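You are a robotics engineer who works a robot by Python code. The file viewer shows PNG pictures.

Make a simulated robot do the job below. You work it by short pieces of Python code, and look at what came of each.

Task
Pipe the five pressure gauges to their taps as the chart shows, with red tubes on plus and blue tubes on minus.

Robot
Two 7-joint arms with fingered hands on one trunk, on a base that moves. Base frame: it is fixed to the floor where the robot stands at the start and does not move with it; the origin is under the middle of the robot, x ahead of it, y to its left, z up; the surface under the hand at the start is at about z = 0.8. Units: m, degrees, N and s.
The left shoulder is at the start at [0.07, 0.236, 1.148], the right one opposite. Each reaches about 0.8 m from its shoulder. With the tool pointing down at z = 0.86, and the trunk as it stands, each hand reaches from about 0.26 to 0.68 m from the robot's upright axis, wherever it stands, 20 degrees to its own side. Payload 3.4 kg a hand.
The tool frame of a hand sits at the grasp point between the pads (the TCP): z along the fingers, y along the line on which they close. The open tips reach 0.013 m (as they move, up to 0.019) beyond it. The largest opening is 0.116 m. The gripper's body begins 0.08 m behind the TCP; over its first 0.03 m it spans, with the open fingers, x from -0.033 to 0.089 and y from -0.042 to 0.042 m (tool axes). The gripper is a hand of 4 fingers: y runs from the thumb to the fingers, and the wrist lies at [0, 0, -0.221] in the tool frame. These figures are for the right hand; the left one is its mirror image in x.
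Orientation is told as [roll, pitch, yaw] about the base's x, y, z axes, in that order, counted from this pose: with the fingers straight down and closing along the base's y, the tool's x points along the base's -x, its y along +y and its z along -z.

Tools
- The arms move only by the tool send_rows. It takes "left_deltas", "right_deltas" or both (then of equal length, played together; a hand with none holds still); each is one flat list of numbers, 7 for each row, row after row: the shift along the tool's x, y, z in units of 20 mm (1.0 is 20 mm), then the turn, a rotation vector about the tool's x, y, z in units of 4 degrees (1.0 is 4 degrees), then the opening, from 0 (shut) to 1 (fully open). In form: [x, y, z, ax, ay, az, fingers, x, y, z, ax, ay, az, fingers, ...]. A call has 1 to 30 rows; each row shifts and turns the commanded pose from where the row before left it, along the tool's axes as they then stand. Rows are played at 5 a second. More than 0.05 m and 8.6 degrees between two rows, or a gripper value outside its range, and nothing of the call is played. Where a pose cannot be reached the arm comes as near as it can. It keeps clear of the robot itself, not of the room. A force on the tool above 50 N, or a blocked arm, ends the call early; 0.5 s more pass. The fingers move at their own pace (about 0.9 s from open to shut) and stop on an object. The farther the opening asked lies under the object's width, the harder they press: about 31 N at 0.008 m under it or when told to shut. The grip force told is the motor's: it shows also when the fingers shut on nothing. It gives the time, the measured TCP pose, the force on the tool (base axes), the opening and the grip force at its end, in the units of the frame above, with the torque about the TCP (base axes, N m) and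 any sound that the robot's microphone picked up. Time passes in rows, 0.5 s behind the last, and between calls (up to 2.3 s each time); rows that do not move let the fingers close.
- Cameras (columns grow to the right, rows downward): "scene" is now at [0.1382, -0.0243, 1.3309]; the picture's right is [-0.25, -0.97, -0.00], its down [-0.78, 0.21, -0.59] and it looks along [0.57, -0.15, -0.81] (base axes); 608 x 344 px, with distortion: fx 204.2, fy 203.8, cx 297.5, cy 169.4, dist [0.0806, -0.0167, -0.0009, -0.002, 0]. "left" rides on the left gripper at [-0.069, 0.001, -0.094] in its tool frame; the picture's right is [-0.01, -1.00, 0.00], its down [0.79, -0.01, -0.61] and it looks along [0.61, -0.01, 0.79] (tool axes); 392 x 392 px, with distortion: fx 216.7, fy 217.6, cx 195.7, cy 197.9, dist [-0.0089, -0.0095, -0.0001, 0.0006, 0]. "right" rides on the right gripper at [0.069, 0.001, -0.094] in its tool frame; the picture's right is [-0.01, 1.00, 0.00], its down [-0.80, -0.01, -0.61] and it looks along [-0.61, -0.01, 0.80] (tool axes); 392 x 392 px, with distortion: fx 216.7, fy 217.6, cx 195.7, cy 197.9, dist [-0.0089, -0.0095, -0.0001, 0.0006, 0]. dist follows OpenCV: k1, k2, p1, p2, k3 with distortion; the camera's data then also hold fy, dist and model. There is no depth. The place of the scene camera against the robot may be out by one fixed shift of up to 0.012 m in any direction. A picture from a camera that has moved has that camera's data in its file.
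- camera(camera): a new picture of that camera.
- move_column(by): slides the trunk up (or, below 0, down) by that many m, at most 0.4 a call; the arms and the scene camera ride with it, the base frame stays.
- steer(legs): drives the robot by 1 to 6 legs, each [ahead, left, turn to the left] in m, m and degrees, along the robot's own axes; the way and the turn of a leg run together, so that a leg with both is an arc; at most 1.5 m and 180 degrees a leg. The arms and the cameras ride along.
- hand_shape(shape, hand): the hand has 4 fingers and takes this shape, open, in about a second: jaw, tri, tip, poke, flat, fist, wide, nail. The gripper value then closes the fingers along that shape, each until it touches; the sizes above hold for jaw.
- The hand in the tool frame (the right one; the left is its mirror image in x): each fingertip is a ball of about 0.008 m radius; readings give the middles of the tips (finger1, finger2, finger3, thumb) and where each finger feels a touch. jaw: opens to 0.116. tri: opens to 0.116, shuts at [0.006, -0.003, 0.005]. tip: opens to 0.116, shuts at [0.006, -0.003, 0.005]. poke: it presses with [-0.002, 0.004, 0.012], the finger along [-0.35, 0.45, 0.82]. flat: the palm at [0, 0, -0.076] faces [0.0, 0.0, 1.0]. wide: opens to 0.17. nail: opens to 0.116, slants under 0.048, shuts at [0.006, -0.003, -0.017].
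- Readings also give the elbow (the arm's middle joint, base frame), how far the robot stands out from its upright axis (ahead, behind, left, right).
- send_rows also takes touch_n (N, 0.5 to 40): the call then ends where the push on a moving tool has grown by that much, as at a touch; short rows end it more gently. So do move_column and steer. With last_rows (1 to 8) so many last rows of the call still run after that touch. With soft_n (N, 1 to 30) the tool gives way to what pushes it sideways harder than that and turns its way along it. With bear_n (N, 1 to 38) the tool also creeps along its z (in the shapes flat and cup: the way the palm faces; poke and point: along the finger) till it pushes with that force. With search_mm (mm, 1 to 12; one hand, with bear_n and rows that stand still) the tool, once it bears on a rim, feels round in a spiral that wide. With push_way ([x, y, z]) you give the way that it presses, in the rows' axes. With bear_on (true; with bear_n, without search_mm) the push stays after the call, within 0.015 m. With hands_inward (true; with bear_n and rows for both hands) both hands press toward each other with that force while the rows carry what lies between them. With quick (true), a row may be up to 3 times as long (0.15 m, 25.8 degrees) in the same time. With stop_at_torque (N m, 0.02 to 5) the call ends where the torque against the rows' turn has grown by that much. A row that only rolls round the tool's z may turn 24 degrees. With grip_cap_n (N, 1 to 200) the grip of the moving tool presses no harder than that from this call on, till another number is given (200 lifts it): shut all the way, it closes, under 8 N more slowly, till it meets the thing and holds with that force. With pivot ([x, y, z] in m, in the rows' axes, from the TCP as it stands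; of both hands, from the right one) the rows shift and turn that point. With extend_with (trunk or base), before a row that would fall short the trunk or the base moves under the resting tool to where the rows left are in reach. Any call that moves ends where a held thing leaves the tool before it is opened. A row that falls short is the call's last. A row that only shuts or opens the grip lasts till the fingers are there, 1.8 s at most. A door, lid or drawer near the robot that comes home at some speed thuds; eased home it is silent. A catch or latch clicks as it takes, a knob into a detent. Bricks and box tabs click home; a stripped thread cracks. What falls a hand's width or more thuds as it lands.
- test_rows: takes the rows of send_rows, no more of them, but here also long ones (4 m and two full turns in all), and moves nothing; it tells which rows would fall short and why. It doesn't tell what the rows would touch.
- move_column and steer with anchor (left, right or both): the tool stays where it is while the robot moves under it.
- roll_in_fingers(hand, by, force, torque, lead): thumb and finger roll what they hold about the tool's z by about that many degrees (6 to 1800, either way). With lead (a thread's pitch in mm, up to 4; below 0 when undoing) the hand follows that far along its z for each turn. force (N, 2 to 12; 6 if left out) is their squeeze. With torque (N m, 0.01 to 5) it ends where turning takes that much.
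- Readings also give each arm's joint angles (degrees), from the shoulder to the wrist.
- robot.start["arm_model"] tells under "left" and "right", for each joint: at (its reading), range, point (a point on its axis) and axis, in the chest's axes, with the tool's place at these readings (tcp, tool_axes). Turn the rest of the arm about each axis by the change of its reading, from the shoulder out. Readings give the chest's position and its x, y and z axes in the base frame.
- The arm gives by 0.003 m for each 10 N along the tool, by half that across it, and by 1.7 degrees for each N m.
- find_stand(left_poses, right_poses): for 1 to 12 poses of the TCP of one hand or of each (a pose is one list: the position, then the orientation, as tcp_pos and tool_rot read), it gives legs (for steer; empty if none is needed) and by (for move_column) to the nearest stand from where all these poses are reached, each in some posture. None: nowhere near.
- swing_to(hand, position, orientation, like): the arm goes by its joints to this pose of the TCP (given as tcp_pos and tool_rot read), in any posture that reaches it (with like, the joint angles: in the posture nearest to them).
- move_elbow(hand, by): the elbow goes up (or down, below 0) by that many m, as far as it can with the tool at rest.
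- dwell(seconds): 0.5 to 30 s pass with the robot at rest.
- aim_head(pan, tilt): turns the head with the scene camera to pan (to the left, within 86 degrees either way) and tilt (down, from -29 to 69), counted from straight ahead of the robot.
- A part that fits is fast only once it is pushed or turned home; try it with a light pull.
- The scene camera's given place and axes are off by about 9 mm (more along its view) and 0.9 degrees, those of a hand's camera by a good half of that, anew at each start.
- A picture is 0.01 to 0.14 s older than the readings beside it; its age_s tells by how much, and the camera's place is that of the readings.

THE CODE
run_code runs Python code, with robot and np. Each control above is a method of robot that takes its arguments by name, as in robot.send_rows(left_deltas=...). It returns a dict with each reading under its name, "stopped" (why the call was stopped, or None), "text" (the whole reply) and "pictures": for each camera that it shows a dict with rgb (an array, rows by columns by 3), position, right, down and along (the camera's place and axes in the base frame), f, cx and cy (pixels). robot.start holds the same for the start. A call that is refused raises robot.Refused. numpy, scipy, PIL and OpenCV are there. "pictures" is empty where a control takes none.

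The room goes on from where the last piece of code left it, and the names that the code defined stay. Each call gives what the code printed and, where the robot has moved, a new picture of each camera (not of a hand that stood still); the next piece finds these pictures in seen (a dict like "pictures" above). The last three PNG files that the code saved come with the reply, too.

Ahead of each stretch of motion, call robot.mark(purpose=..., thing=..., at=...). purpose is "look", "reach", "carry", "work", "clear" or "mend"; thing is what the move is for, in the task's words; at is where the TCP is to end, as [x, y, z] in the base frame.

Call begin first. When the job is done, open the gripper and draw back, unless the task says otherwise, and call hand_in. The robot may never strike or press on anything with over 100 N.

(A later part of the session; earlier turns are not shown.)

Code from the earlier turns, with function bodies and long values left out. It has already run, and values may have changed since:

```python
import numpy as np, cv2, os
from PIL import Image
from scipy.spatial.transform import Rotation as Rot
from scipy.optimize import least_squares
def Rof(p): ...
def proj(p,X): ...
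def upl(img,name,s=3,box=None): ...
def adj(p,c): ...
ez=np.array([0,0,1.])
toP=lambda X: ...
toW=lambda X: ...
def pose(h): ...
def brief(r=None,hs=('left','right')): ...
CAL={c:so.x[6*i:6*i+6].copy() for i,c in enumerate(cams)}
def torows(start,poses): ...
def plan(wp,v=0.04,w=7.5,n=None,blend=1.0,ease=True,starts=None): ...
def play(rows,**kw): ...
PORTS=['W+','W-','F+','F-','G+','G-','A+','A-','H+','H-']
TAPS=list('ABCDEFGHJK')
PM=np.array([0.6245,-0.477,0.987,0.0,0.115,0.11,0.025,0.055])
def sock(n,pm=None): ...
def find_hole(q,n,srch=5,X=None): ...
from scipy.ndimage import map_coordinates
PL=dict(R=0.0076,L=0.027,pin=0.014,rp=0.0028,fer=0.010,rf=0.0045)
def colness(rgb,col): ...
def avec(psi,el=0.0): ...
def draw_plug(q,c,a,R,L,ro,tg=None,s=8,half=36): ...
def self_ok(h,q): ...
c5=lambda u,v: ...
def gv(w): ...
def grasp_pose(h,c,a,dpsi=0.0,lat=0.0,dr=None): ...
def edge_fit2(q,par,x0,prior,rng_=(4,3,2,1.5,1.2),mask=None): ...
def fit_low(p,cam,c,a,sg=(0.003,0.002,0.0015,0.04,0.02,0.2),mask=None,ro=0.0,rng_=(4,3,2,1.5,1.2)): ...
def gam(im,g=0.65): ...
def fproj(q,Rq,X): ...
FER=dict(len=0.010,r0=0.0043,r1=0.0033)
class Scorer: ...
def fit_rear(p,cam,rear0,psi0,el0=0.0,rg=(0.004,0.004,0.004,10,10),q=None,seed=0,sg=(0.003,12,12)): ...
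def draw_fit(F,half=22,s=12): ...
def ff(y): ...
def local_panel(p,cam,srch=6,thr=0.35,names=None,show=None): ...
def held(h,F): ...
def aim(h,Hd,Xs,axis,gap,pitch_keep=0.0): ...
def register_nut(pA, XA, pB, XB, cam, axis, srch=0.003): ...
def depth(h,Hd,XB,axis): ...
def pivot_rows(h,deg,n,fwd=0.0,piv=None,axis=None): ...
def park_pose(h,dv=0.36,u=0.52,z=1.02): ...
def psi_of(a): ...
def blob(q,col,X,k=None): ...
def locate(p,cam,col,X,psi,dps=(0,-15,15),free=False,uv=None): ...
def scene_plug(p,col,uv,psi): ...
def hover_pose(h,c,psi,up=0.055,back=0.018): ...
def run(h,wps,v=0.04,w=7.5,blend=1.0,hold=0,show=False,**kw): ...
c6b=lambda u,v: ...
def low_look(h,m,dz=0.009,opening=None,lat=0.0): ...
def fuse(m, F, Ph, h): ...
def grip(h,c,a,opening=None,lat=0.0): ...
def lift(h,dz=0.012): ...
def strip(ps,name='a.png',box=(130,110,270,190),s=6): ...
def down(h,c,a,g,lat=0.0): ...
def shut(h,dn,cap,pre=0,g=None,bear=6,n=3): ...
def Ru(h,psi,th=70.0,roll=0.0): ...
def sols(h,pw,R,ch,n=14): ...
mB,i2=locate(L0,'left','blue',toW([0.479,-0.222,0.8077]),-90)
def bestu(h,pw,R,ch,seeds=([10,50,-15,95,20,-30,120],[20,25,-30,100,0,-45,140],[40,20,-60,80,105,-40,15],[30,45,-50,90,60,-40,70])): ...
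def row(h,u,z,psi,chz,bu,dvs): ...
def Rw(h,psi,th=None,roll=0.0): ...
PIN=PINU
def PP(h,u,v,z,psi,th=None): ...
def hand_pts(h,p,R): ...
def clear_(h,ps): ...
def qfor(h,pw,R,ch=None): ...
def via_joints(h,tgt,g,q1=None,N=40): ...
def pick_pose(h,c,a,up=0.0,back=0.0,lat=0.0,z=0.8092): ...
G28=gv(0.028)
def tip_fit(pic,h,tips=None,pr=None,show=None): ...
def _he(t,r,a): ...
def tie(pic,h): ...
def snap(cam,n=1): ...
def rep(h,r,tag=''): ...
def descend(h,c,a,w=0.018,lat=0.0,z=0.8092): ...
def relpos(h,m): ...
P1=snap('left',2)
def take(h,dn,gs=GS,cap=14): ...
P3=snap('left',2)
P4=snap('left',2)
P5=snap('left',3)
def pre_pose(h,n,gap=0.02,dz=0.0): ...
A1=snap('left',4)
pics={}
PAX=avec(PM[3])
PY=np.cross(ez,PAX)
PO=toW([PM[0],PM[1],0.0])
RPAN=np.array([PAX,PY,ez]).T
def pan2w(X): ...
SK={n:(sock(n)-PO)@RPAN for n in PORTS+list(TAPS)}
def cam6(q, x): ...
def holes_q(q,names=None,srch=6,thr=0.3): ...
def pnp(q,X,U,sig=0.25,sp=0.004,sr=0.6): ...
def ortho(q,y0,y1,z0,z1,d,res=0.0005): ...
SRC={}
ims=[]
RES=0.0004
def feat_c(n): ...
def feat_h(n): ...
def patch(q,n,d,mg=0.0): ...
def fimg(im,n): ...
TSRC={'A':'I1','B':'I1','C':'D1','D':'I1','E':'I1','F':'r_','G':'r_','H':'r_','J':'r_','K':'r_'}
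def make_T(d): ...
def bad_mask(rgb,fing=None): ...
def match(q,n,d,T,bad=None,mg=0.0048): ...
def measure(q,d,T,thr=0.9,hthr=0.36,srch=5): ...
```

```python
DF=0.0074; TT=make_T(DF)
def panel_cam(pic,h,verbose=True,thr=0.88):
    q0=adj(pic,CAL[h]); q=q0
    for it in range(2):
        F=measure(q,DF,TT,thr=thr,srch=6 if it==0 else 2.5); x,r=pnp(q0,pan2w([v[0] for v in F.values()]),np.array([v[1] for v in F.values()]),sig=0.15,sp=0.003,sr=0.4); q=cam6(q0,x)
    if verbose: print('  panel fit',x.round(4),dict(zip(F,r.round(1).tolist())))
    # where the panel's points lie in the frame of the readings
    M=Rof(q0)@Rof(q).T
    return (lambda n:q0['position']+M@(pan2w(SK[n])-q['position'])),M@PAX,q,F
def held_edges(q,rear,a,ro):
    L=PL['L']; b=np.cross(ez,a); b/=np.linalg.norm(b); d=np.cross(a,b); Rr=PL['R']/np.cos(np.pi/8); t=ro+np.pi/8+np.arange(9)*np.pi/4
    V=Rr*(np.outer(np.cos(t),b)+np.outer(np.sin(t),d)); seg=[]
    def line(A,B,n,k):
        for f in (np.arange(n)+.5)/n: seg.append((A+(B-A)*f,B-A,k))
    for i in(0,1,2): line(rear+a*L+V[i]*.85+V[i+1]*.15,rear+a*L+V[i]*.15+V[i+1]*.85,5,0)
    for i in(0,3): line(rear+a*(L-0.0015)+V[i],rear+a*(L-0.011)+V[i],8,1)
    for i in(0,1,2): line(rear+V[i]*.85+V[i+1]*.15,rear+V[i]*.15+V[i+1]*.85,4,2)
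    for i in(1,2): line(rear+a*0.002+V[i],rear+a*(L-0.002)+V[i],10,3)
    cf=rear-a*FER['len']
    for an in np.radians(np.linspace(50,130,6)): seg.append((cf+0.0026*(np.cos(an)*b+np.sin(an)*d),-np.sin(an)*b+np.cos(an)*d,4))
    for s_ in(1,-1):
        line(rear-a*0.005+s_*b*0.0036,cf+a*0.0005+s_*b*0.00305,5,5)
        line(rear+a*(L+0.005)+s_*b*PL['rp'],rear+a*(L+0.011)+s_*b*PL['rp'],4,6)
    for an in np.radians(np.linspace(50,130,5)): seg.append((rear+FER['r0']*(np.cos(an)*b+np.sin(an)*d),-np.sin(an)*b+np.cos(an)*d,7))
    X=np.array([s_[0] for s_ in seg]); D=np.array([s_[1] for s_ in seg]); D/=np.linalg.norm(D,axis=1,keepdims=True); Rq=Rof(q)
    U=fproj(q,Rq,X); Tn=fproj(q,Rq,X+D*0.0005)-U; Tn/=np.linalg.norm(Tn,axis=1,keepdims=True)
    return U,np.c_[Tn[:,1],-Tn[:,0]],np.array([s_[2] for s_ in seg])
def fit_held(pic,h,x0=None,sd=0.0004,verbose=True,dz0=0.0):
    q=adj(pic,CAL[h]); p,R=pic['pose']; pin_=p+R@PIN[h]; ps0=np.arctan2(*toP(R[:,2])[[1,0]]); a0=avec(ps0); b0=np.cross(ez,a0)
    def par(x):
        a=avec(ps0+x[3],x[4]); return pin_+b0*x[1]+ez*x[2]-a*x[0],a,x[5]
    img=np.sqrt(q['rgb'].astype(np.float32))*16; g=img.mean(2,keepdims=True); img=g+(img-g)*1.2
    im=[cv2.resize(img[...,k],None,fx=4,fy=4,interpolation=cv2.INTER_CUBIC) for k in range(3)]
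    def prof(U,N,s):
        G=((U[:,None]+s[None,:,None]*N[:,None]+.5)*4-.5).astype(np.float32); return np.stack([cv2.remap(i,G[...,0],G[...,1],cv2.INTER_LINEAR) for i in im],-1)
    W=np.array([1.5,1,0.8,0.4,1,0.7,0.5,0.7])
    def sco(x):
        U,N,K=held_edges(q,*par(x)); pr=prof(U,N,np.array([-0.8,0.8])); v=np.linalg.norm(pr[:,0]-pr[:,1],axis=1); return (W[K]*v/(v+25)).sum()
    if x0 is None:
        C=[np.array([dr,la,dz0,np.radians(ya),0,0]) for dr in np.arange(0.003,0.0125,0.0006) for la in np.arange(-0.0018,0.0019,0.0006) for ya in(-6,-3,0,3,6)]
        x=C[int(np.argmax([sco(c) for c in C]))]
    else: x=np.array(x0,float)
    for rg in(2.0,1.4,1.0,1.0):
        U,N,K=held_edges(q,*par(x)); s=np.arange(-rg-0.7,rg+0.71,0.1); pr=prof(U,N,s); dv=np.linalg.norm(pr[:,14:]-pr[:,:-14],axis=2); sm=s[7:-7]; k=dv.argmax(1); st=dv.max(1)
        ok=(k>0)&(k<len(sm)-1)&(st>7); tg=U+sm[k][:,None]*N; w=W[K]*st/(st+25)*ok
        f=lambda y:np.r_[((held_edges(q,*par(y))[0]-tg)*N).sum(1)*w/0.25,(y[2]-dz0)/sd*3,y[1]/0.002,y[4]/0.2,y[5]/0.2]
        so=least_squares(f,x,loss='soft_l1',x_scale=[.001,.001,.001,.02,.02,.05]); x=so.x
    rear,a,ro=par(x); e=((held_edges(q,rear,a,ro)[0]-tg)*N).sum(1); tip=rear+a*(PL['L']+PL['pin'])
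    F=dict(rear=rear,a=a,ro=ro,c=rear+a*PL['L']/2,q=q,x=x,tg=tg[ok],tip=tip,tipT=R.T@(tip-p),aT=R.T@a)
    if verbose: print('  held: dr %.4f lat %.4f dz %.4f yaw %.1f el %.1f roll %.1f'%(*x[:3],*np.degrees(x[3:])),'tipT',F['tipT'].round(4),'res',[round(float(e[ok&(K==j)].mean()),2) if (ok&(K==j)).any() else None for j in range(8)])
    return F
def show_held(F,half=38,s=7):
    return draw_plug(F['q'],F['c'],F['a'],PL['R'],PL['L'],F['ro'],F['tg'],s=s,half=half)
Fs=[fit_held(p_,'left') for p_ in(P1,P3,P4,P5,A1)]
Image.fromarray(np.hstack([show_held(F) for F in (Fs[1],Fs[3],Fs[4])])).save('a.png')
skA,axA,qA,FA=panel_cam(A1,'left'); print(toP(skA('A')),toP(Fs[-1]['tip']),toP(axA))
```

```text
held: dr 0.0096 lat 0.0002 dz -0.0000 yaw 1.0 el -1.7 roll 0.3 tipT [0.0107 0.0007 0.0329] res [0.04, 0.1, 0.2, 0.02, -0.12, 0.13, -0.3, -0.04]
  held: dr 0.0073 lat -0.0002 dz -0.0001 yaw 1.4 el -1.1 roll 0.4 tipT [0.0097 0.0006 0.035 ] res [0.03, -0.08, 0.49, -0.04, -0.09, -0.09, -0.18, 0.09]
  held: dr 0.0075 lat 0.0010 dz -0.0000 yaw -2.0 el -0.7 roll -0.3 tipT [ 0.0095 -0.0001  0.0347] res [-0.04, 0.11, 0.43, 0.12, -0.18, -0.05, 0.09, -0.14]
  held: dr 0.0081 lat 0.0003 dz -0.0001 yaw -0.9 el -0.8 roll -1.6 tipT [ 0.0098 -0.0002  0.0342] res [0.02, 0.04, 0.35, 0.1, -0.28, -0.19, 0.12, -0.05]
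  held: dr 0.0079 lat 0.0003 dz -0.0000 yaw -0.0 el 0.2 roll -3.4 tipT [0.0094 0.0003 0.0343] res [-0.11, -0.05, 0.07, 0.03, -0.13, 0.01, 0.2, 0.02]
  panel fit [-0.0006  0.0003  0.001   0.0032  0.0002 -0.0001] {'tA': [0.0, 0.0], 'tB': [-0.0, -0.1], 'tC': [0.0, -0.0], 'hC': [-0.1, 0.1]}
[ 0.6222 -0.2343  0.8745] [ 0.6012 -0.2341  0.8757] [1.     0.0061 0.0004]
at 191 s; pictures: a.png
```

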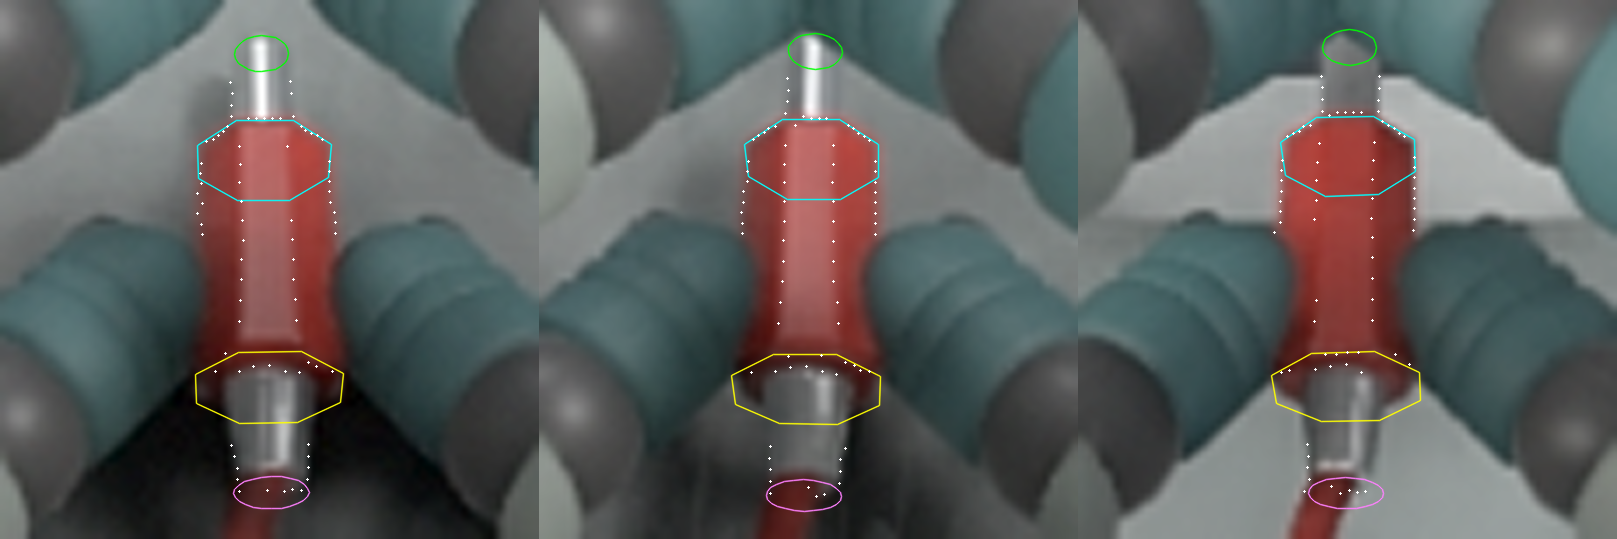

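```python
def redness(rgb,col):
    f=np.sqrt(rgb.astype(np.float32))*16
    return f[...,0]-0.5*(f[...,1]+f[...,2]) if col=='red' else f[...,2]-0.5*(f[...,1]+f[...,0])
def centre_marks(F,col,plot=None):
    q=F['q']; a=F['a']; b=np.cross(ez,a); b/=np.linalg.norm(b); d=np.cross(a,b); C=redness(q['rgb'],col); out=[]
    for X,sg_,wd in((F['rear']+a*PL['L']+d*PL['R'],-1,0.0018),(F['rear']+d*FER['r0'],1,0.001),(F['rear']-a*0.0103+d*0.0022,-1,0.0007)):
        u=proj(q,X)[0]; n=proj(q,X+a*0.001)[0]-u; k=np.linalg.norm(n); n/=k; t=proj(q,X+b*wd)[0]-u; s=np.arange(-5,5.01,0.1)
        pr=np.mean([map_coordinates(C,[(u+t*j)[1]+s*n[1],(u+t*j)[0]+s*n[0]],order=3) for j in(-1,0,1)],0)*sg_
        g=pr[20:]-pr[:-20]; sm=s[10:-10]; g=g*(np.abs(sm)<2.6); i=g.argmax(); w=np.clip(g-0.6*g[i],0,None); off=(w*sm).sum()/w.sum(); out.append((u+n*off,off,g[i],n))
    return out
for nm,F in zip('P1 P3 P4 P5 A1'.split(),Fs):
    o=centre_marks(F,'red'); print(nm,[(x[0].round(2).tolist(),round(x[1],2),round(x[2])) for x in o],'len',round(o[1][0][1]-o[0][0][1],2),round(o[2][0][1]-o[0][0][1],2))
```

```text
P1 [([193.98, 187.27], np.float64(0.18), 48), ([194.42, 222.65], np.float64(0.29), 46), ([194.6, 238.25], np.float64(1.98), 40)] len 35.38 50.97
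P3 [([194.29, 184.43], np.float64(0.26), 54), ([195.0, 219.51], np.float64(0.25), 51), ([195.29, 234.94], np.float64(1.86), 38)] len 35.08 50.5
P4 [([194.06, 184.5], np.float64(0.37), 56), ([192.37, 219.59], np.float64(0.59), 51), ([191.66, 235.28], np.float64(1.99), 42)] len 35.09 50.77
P5 [([194.63, 185.28], np.float64(0.36), 54), ([193.77, 220.47], np.float64(0.6), 45), ([193.39, 236.41], np.float64(1.82), 43)] len 35.19 51.13
A1 [([194.25, 184.94], np.float64(0.27), 58), ([193.96, 220.67], np.float64(0.1), 49), ([193.83, 236.31], np.float64(1.63), 35)] len 35.73 51.37
at 191 s; pictures: none, as the robot has not moved
```

```python
LM={'fl':0.0092,'r0':0.0041}
def lm_pts(rear,a,fl=None,r0=None):
    b=np.cross(ez,a); b/=np.linalg.norm(b); d=np.cross(a,b)
    return np.array([rear+a*PL['L']+d*PL['R'],rear+d*(r0 or LM['r0']),rear-a*(fl or LM['fl'])+d*0.0022])
def refine(F,pic,h,col,dz=-0.0005,calib=False):
    p,R=pic['pose']; pin_=p+R@PIN[h]; ps0=np.arctan2(*toP(R[:,2])[[1,0]]); b0=np.cross(ez,avec(ps0)); x=F['x']; o=centre_marks(F,col); q=F['q']
    U=np.array([v[0] for v in o]); N=np.array([v[3] for v in o])
    def par(dr,el): a=avec(ps0+x[3],el); return pin_+b0*x[1]+ez*dz-a*dr,a
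    if calib:
        s_=least_squares(lambda y:((proj(q,lm_pts(*par(y[0],0.0),y[1],y[2]))-U)*N).sum(1),[0.0075,0.0095,0.004],x_scale=0.001); return s_.x
    s_=least_squares(lambda y:np.r_[((proj(q,lm_pts(*par(*y)))-U)*N).sum(1)/[0.15,0.3,0.2],y[1]/0.06],[x[0],0],x_scale=[0.001,0.02]); rear,a=par(*s_.x); tip=rear+a*(PL['L']+PL['pin'])
    G=dict(F,rear=rear,a=a,c=rear+a*PL['L']/2,tip=tip,tipT=R.T@(tip-p),aT=R.T@a,dr=s_.x[0],el=np.degrees(s_.x[1]))
    print('  refined: dr %.4f el %.1f'%(s_.x[0],np.degrees(s_.x[1])),'tipT',G['tipT'].round(4),'res',(s_.fun[:3]*[0.15,0.3,0.2]).round(2)); return G
print(refine(Fs[0],P1,'left','red',-0.0017,True),refine(Fs[1],P3,'left','red',-0.0005,True))
```

```text
[0.0084 0.0092 0.0043] [0.0069 0.0091 0.0044]
at 191 s; pictures: none, as the robot has not moved
```

```python
LM={'fl':0.00915,'r0':0.00435}
Gs=[refine(F,p_,'left','red') for F,p_ in zip(Fs[1:],(P3,P4,P5,A1))]; G=Gs[-1]
def aim2(h,G,Xs,axis,gap,keep=0.5):
    p,R=pose(h); a=R@G['aT']; el=np.arcsin(a[2])*keep; ax=np.r_[axis[:2],0]; ax/=np.linalg.norm(ax); tgt=ax*np.cos(el)+ez*np.sin(el)
    v=np.cross(a,tgt); n=np.linalg.norm(v); Rn=R if n<np.radians(0.7) else Rot.from_rotvec(v/n*np.arcsin(n)).as_matrix()@R
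    return Xs-ax*gap-Rn@G['tipT'],Rn
def offs(G,sk,n,tag=''):
    d=(G['tip']-sk(n))@RPAN; print('  %s tip from mouth: depth %.1f left %.1f up %.1f mm; yaw %.1f el %.1f'%(tag,*(d*1000),np.degrees(np.arcsin(G['a']@PY)),np.degrees(np.arcsin(G['a'][2])))); return d
offs(G,skA,'A')
tp,Rn=aim2('left',G,skA('A'),axA,0.003); rows,ps=plan({'left':[(tp,Rn,0)]},n=3,ease=False); r=play(rows); rep('left',r)
A2=snap('left',4); F2=fit_held(A2,'left',Fs[-1]['x']); G2=refine(F2,A2,'left','red'); sk2,ax2,q2,FF2=panel_cam(A2,'left'); offs(G2,sk2,'A')
upl(A2['rgb'],'a.png',3)
```

```text
refined: dr 0.0069 el -0.1 tipT [0.0095 0.0006 0.0354] res [ 0.   -0.01  0.  ]
  refined: dr 0.0070 el 0.3 tipT [ 0.0093 -0.0001  0.0352] res [ 0.   -0.18  0.07]
  refined: dr 0.0077 el 0.4 tipT [ 0.0094 -0.0002  0.0346] res [ 0.   -0.3   0.12]
  refined: dr 0.0075 el 1.8 tipT [0.0089 0.0003 0.0346] res [-0.01 -0.05  0.03]
   tip from mouth: depth -20.6 left 0.4 up 1.6 mm; yaw -0.5 el 1.8
   pinch [ 0.5865 -0.2347  0.8731] F [-0.9  0.7 -0.7] gf 21.7 w 0.0014 tips [[-0.0187, 0.0058, 0.0044], [0.0188, 0.0107, 0.0052], [0.0191, -0.0112, 0.0051], [-0.0188, -0.0041, 0.0032]] touch [None, [0.0183, 0.0067, 0.0049], [0.0194, -0.0061, 0.0049], None] None None
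  held: dr 0.0078 lat 0.0003 dz -0.0000 yaw -0.1 el 1.4 roll -3.5 tipT [0.0083 0.0003 0.0341] res [0.09, -0.11, 0.3, 0.0, 0.01, 0.04, 0.17, -0.02]
  refined: dr 0.0075 el 0.9 tipT [0.0089 0.0003 0.0345] res [-0.   -0.08  0.04]
  panel fit [ 0.0006 -0.0002  0.0011  0.0002 -0.0021 -0.0017] {'tA': [-0.1, 0.0], 'tB': [0.0, 0.0], 'tC': [-0.1, 0.1], 'hB': [0.4, -0.2], 'hC': [0.0, 0.0]}
   tip from mouth: depth -2.5 left -0.9 up -1.1 mm; yaw -0.2 el 0.9
at 192 s; pictures: scene, left, a.png
```

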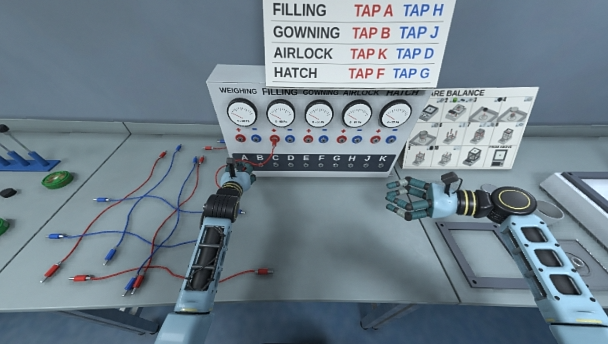

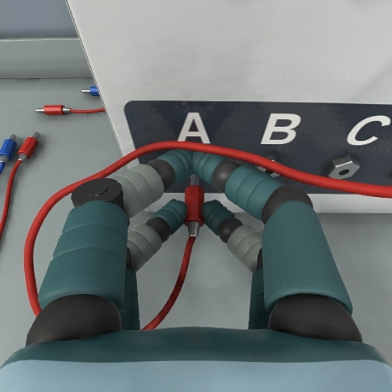

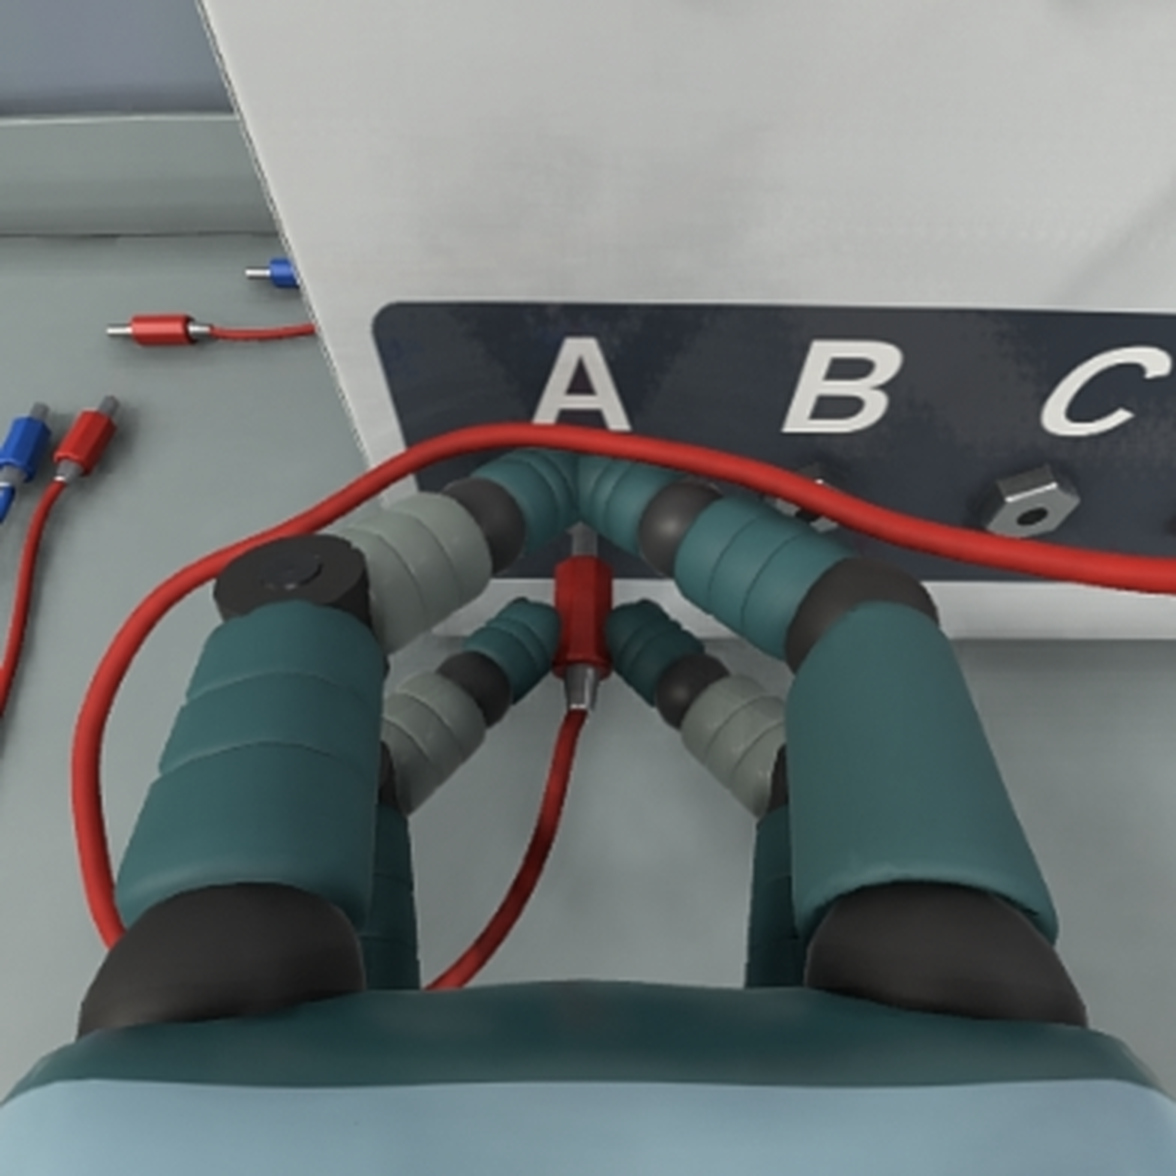

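```python
def hole_clear(q,n,bad):
    X=pan2w(SK[n]); an=np.linspace(0,2*np.pi,12,endpoint=False); U=proj(q,X+0.005*(np.outer(np.cos(an),PY)+np.outer(np.sin(an),ez)))
    return not map_coordinates(bad,[U[:,1],U[:,0]],order=0,mode='nearest').any()
def measure(q,d,T,thr=0.9,hthr=0.36,srch=5):
    bad=bad_mask(q['rgb']); F={}
    for n in PORTS+list(TAPS):
        o=match(q,n,d,T,bad)
        if o is not None and o[1]>thr: F['t'+n]=(np.r_[d,feat_c(n)],o[0],o[1])
    for n,u in holes_q(q,srch=srch,thr=hthr).items():
        if n in PORTS or hole_clear(q,n,bad): F['h'+n]=(SK[n],u,1)
    return F
sk2,ax2,q2,FF2=panel_cam(A2,'left'); d=offs(G2,sk2,'A')
def push(h,lat,axis,dist,step=0.0015,touch=5,**kw):
    p,R=pose(h); ax=np.r_[axis[:2],0]; ax/=np.linalg.norm(ax); n=int(np.ceil(dist/step))
    ps=[(p+lat+ax*0.0005,R,0)]*(2 if np.linalg.norm(lat)>0 else 0)+[(p+lat+ax*(0.0005+(dist-0.0005)*k/n),R,0) for k in range(1,n+1)]
    r=play({h:torows((p,R),ps)},touch_n=touch,**kw); print('  push: moved',((pose(h)[0]-p)@RPAN*1000).round(1),'F',toP(r[h+'_contact_force']).round(1),'gf',r[h+'_finger_force'],r['stopped'],r.get('heard')); return r
robot.mark(purpose='work',thing='red tube plug into tap A',at=[float(x) for x in pre_pose('left','A',-0.014)[0]])
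r=push('left',-(PY*d[1]+ez*d[2])*0.8,ax2,0.010,touch=5)
A3=snap('left',4); F3=fit_held(A3,'left',F2['x']); G3=refine(F3,A3,'left','red'); sk3,ax3,q3,_=panel_cam(A3,'left'); offs(G3,sk3,'A')
strip([A2,A3],box=(135,130,255,260),s=6)
```

```text
panel fit [ 0.0004 -0.0005  0.0014  0.002  -0.0012  0.0003] {'tA': [-0.0, 0.0], 'tB': [0.0, -0.0], 'tC': [-0.0, 0.0]}
   tip from mouth: depth -2.8 left -0.8 up -0.9 mm; yaw -0.2 el 0.9
  push: moved [9.7 1.  1.3] F [-2.7 -0.3  0.4] gf 21.9 None None
  held: dr 0.0081 lat 0.0003 dz -0.0000 yaw -0.4 el 5.2 roll -4.8 tipT [0.0064 0.0001 0.033 ] res [0.04, -0.0, 0.24, 0.3, -0.21, 0.04, 0.0, -0.86]
  refined: dr 0.0077 el 4.2 tipT [0.0072 0.0001 0.0337] res [-0.02 -0.28  0.15]
  panel fit [-0.0004 -0.0006  0.0009  0.0018 -0.0004 -0.0011] {'tA': [-0.0, 0.0], 'tB': [0.0, -0.1], 'tC': [-0.0, 0.0]}
   tip from mouth: depth 5.8 left -0.1 up 1.6 mm; yaw -0.3 el 4.2
at 195 s; pictures: scene, left, a.png
```

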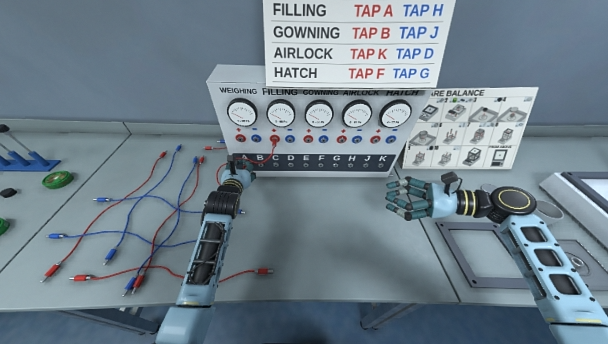

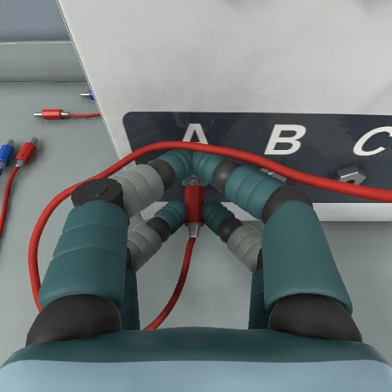

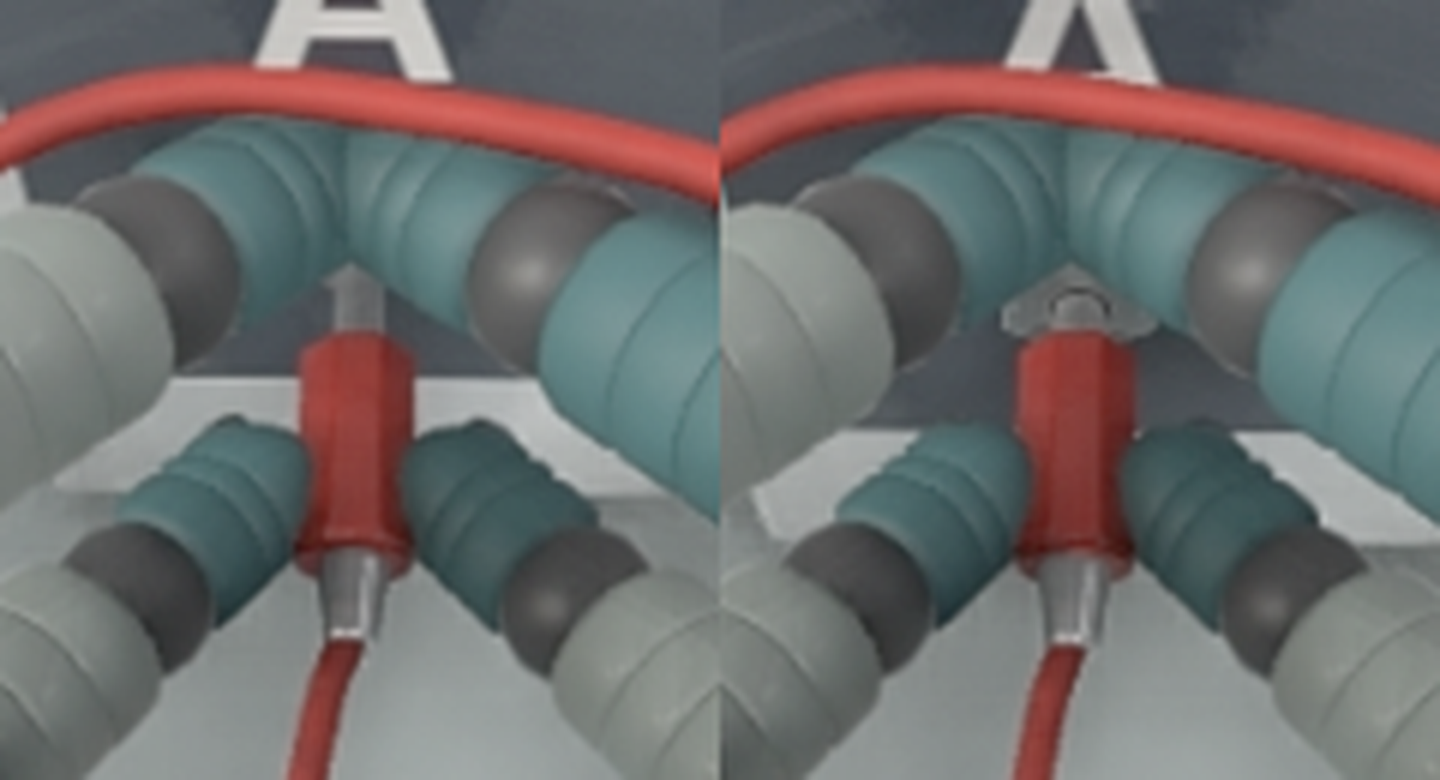

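```python
r=push('left',ez*0.0012,ax3,0.0145,step=0.0015,touch=18)
A4=snap('left',4); F4=fit_held(A4,'left',F3['x']); G4=refine(F4,A4,'left','red'); sk4,ax4,q4,_=panel_cam(A4,'left'); offs(G4,sk4,'A'); rep('left',r)
strip([A3,A4],box=(135,130,255,260),s=6)
```

```text
push: moved [ 9.3 -0.1  1.3] F [-15.3   0.4  -0.4] gf 21.9 None snap
  held: dr 0.0074 lat 0.0003 dz -0.0000 yaw 0.1 el 9.5 roll -3.9 tipT [0.0038 0.0004 0.0324] res [-0.06, -0.05, -0.08, 0.14, -0.37, 0.18, 0.05, 0.75]
  refined: dr 0.0080 el 6.2 tipT [0.0061 0.0004 0.0329] res [-0.05 -0.03  0.08]
  panel fit [-0.0003 -0.0007  0.0002  0.0008 -0.0001 -0.0017] {'tB': [0.0, -0.0], 'tC': [0.0, 0.0]}
   tip from mouth: depth 14.6 left -0.3 up 3.3 mm; yaw -0.0 el 6.2
   pinch [ 0.6053 -0.2337  0.8757] F [-15.3   0.4  -0.4] gf 21.9 w 0.0016 tips [[-0.0187, 0.0058, 0.0044], [0.0188, 0.0107, 0.0052], [0.0191, -0.0112, 0.0051], [-0.0188, -0.0041, 0.0032]] touch [None, [0.0185, 0.0073, 0.0048], [0.019, -0.0061, 0.0045], None] None snap
at 198 s; pictures: scene, left, a.png
```

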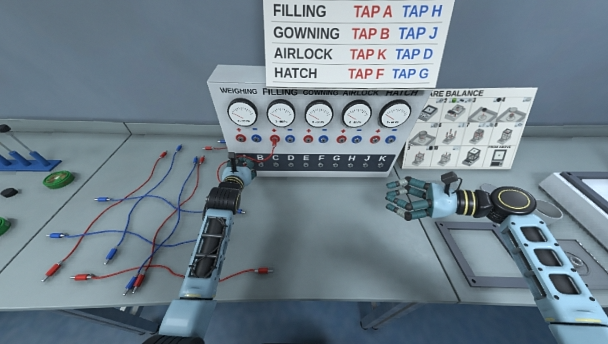

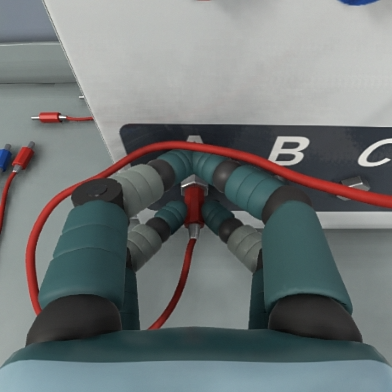

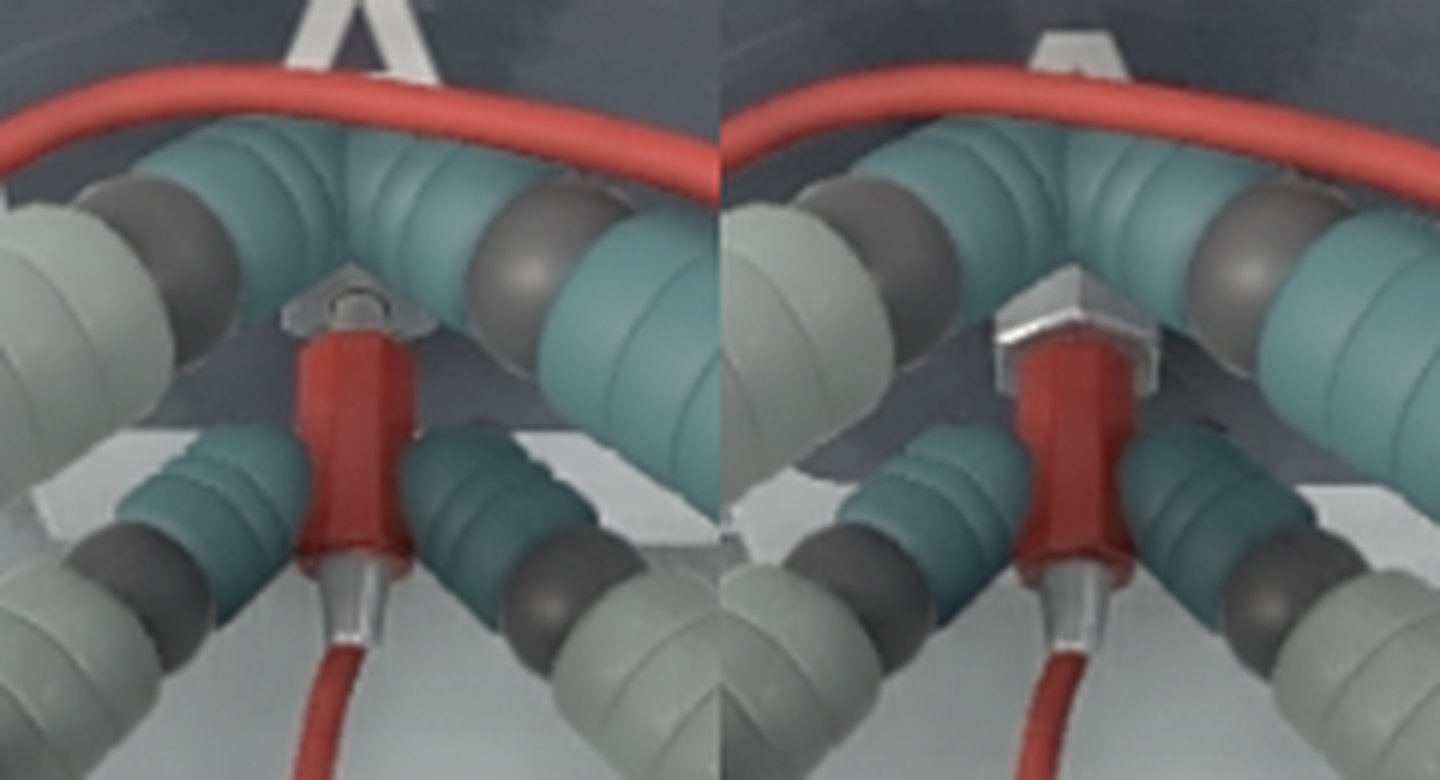

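```python
def pull_check(h,axis,F0,want=3.0):
    p,R=pose(h); ax=np.r_[axis[:2],0]; ax/=np.linalg.norm(ax); d=(F0+want)/2750.
    r=play({h:torows((p,R),[(p-ax*d*0.5,R,0),(p-ax*d,R,0),(p-ax*d,R,0)])}); print('  pull: back %.1f mm F'%(d*1000),toP(r[h+'_contact_force']).round(1),r['stopped'],r.get('heard')); return r
r=pull_check('left',ax4,15.3)
A5=snap('left',4); F5=fit_held(A5,'left',F4['x']); G5=refine(F5,A5,'left','red'); sk5,ax5,q5,_=panel_cam(A5,'left'); offs(G5,sk5,'A')
robot.mark(purpose='clear',thing='red tube in tap A',at=[float(x) for x in PP('left',0.47,-0.22,0.90,0)[0]])
r=play({'left':np.array([[0,0,0,0,0,0,gv(0.024)]])}); rep('left',r)
A6=snap('left',4); sk6,ax6,q6,_=panel_cam(A6,'left')
strip([A5,A6],box=(135,130,255,260),s=6)
```

```text
pull: back 6.7 mm F [-3.9  0.5  2.7] None None
  held: dr 0.0071 lat 0.0005 dz -0.0000 yaw 0.2 el 13.0 roll 0.5 tipT [0.0021 0.0006 0.0317] res [-0.02, -0.11, 0.18, -0.13, None, 0.01, 0.46, -0.45]
  refined: dr 0.0078 el 3.3 tipT [0.0076 0.0006 0.0338] res [-0.02 -0.29  0.15]
  panel fit [-0.0001 -0.0004  0.0007  0.0021 -0.0005 -0.0031] {'tB': [-0.0, -0.0], 'tC': [0.0, 0.0]}
   tip from mouth: depth 14.1 left 0.1 up 1.8 mm; yaw 0.2 el 3.3
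   pinch [ 0.6033 -0.2336  0.8757] F [-0.3  0.2  1.1] gf 0.1 w 0.0243 tips [[-0.0191, 0.0193, 0.0051], [0.0191, 0.0212, 0.0035], [0.0191, -0.0202, 0.0043], [-0.0191, -0.0203, 0.0057]] touch None None None
  panel fit [-0.0001 -0.0005  0.0006  0.0015 -0.0004 -0.0007] {'tA': [-0.0, 0.0], 'tB': [0.0, -0.0], 'tC': [-0.0, 0.0]}
at 200 s; pictures: scene, left, a.png
```

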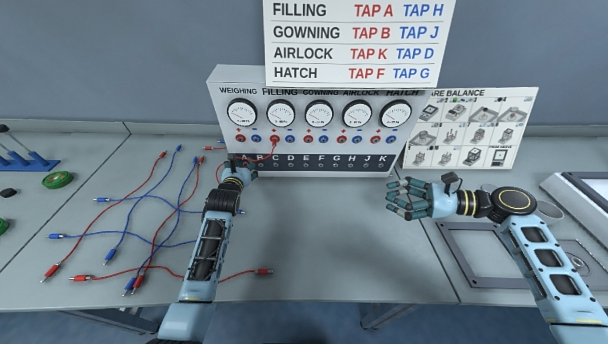

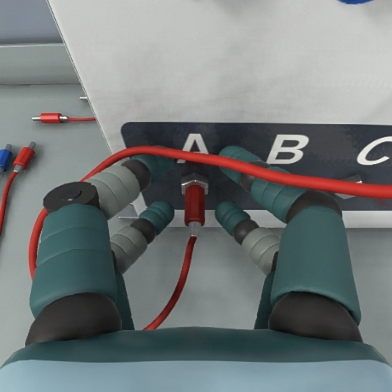

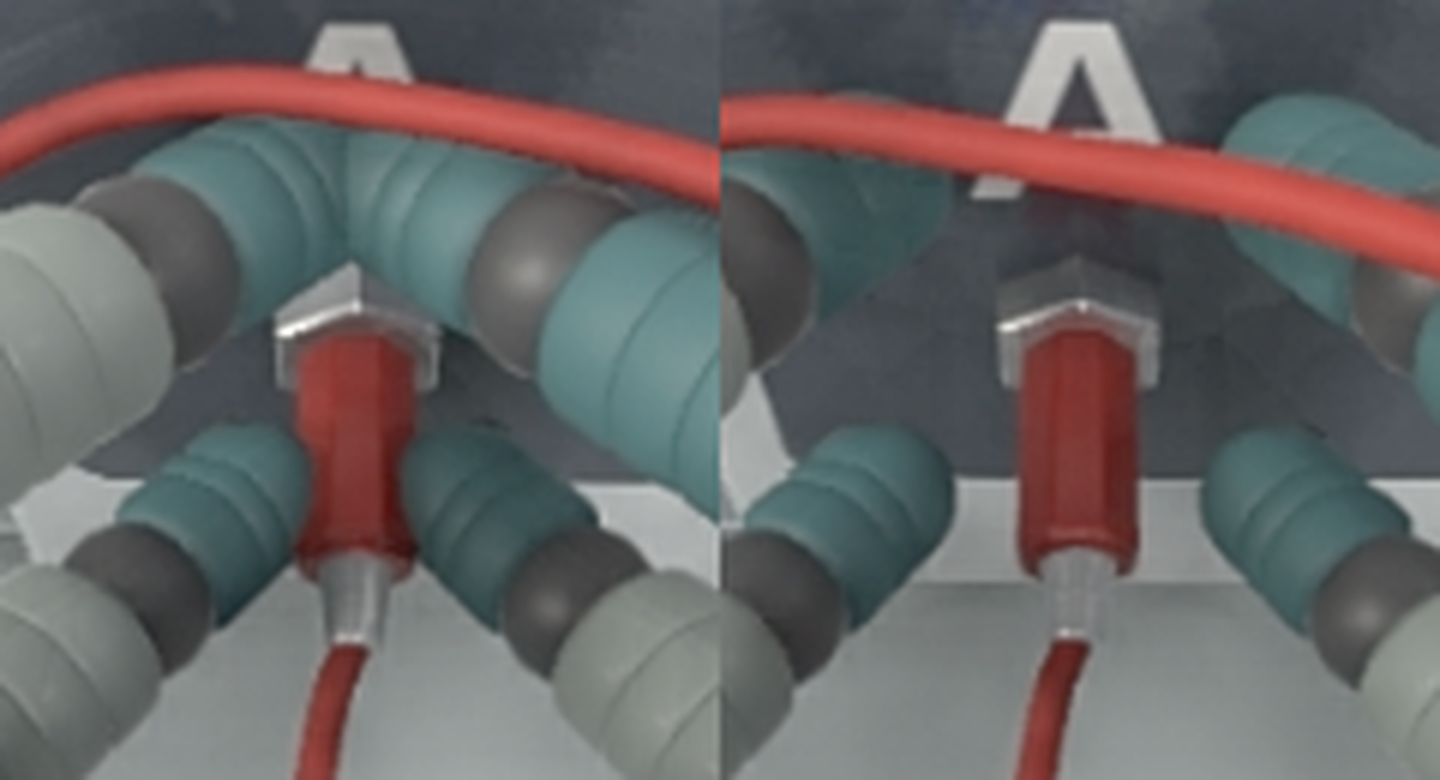

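```python
def seated_check(pic,h,n,col):
    sk_,ax_,q_,_=panel_cam(pic,h,False); q=adj(pic,CAL[h]); a=ax_; rear=sk_(n)-a*PL['L']
    F=dict(q=q,a=a,rear=rear); o=centre_marks(F,col); p,R=pic['pose']
    print('  landmarks obs-pred px',[round(v[1],2) for v in o],'len',round(o[2][0][1]-o[0][0][1],2),' pinch from rear mm',((p+R@PIN[h]-rear)@RPAN*1000).round(1))
for pic in(A4,A5,A6): seated_check(pic,'left','A','red')
```

```text
landmarks obs-pred px [np.float64(0.49), np.float64(0.11), np.float64(1.63)] len 52.4  pinch from rear mm [ 8.8 -0.5  0.5]
  landmarks obs-pred px [np.float64(0.16), np.float64(-0.06), np.float64(1.34)] len 51.89  pinch from rear mm [ 7.9 -0.4  0.5]
  landmarks obs-pred px [np.float64(0.29), np.float64(-0.49), np.float64(0.8)] len 52.09  pinch from rear mm [ 7.  -0.1  0.8]
at 200 s; pictures: none, as the robot has not moved
```

```python
LMS={'left':{'fl':0.0098,'r0':0.0036},'right':{'fl':0.0098,'r0':0.0036}}; LM=LMS['left']
Gt=refine(F5,A5,'left','red'); Gt=refine(F2,A2,'left','red'); offs(Gt,sk2,'A')
cB,aB=mB[0],mB[1]
robot.mark(purpose='reach',thing='blue tube, first plug',at=[float(x) for x in pick_pose('left',cB,aB)[0]])
w=[(*PP('left',0.475,-0.234,0.885,0),gv(0.024)),(*PP('left',0.43,-0.19,0.895,-45),G28),(*PP('left',0.45,-0.13,0.88,-82),G28)]
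r=run('left',w,v=0.04,w=7.5,blend=1.2); brief(r,['left'])
s=snap('scene',3); upl(s['rgb'][90:300,30:330],'a.png',5); HL=snap('left',2); upl(HL['rgb'],'b.png',2)
```

```text
refined: dr 0.0076 el 1.1 tipT [0.0086 0.0006 0.0344] res [-0.01 -0.02  0.02]
  refined: dr 0.0073 el -1.1 tipT [0.0099 0.0003 0.0351] res [ 0.    0.12 -0.05]
   tip from mouth: depth -2.6 left -0.8 up -2.0 mm; yaw -0.2 el -1.1
t 204.6 stopped: None {"left joints allow a turn about the tool's z of": [350.0, -10.0]}
  left P [ 0.4523 -0.1319  0.897 ] rotP [ -0.8 -72.1 -80.7] F [-0.1  0.4 -0.6] w 0.0276 gf 0.1 q [ 43.  65. -66.  71. -23.  71. 160.]
  chest [-0.0299 -0.4004  1.1913] hdg -0.37
at 205 s; pictures: scene, left, a.png, b.png
```

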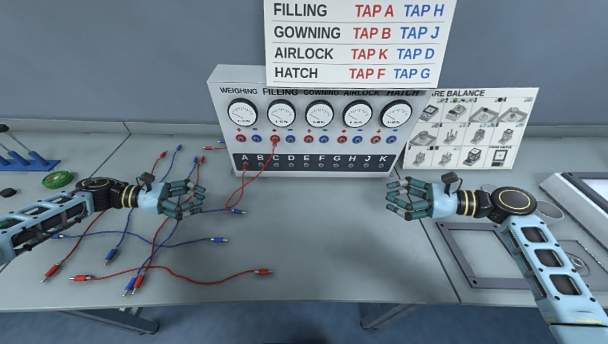

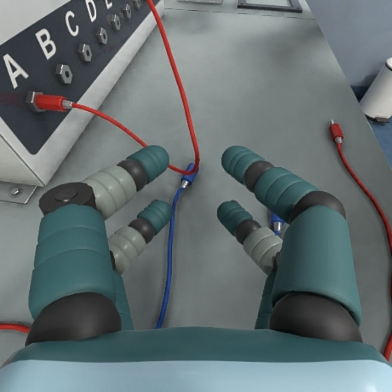

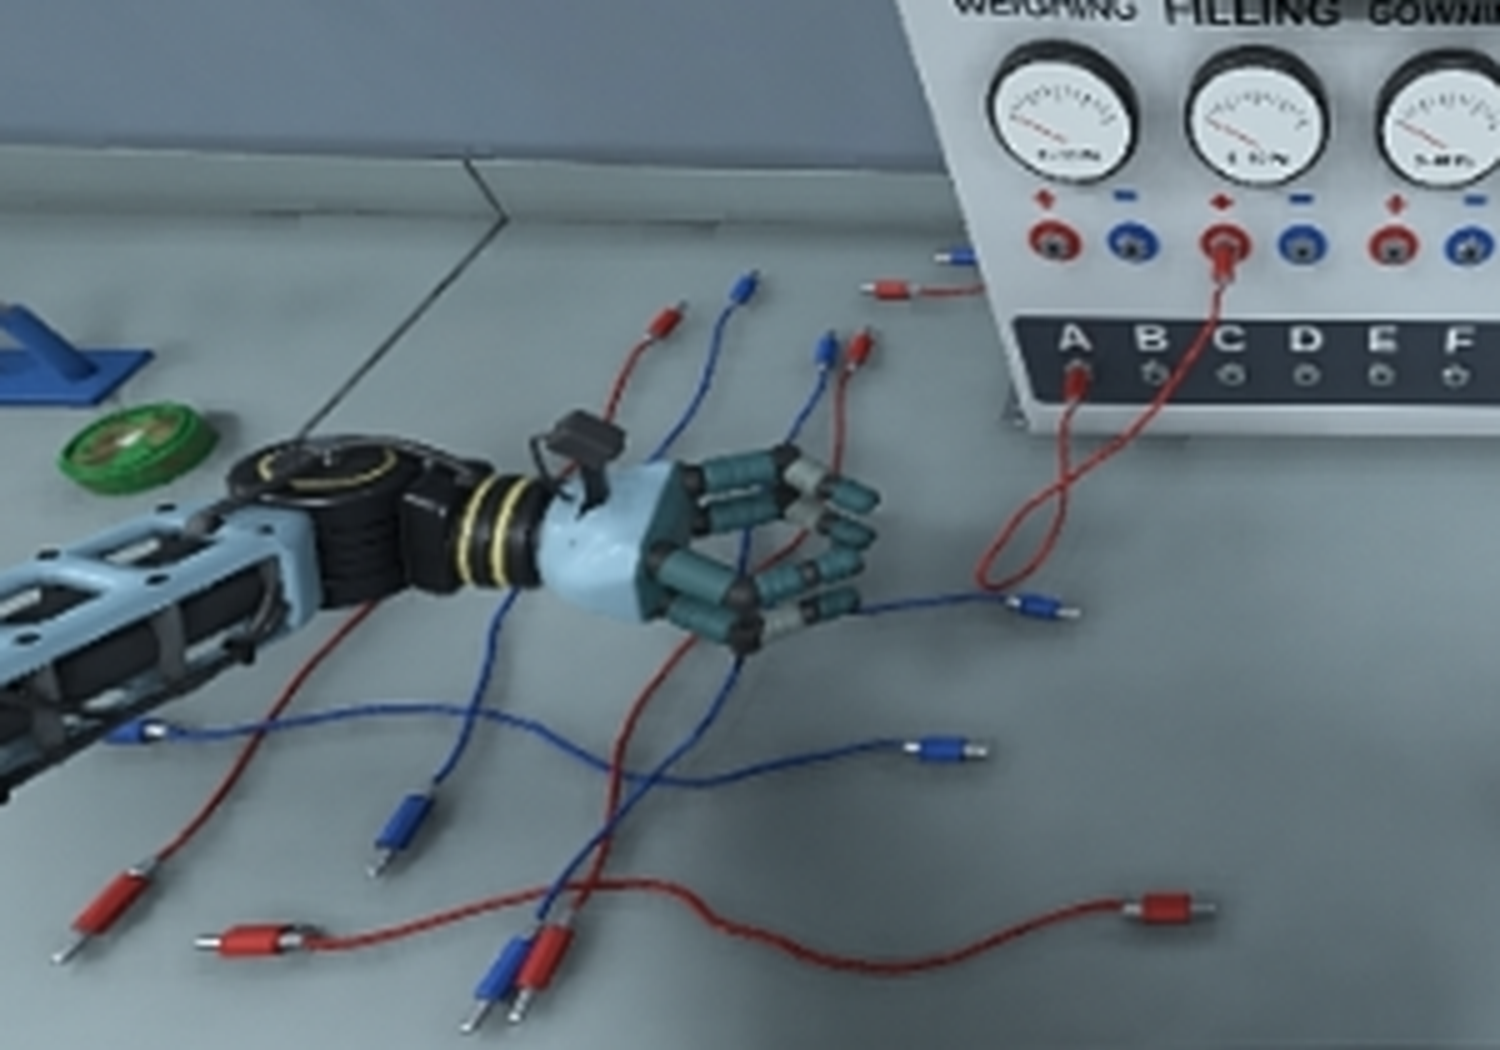

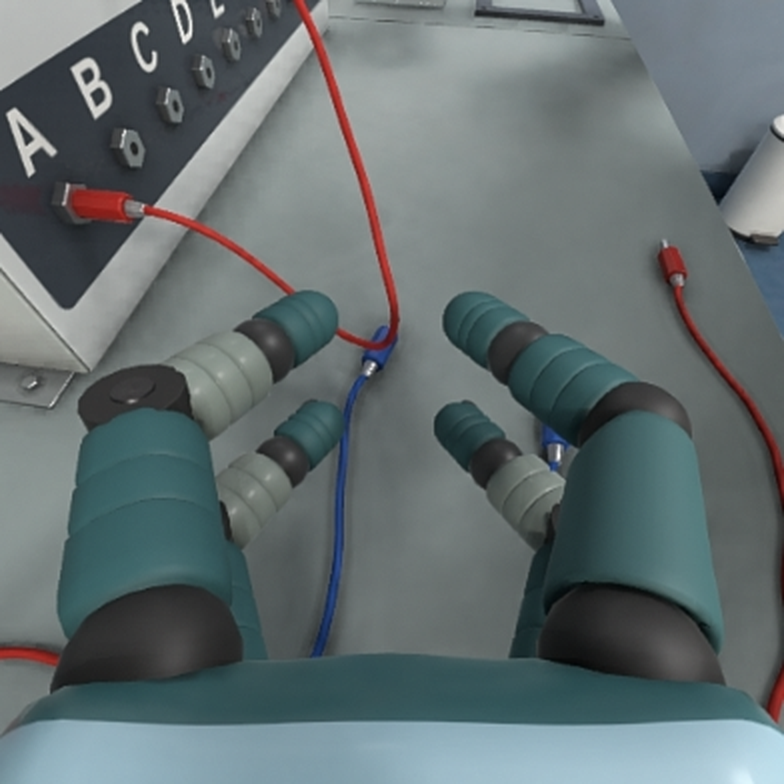

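```python
s=snap('scene',12); upl(gam(s['rgb'][165:300,35:230],0.8),'a.png',9)
Rr=snap('right',6); upl(gam(Rr['rgb'][0:110,10:210],0.8),'b.png',9)
```

```text
at 205 s; pictures: a.png, b.png
```

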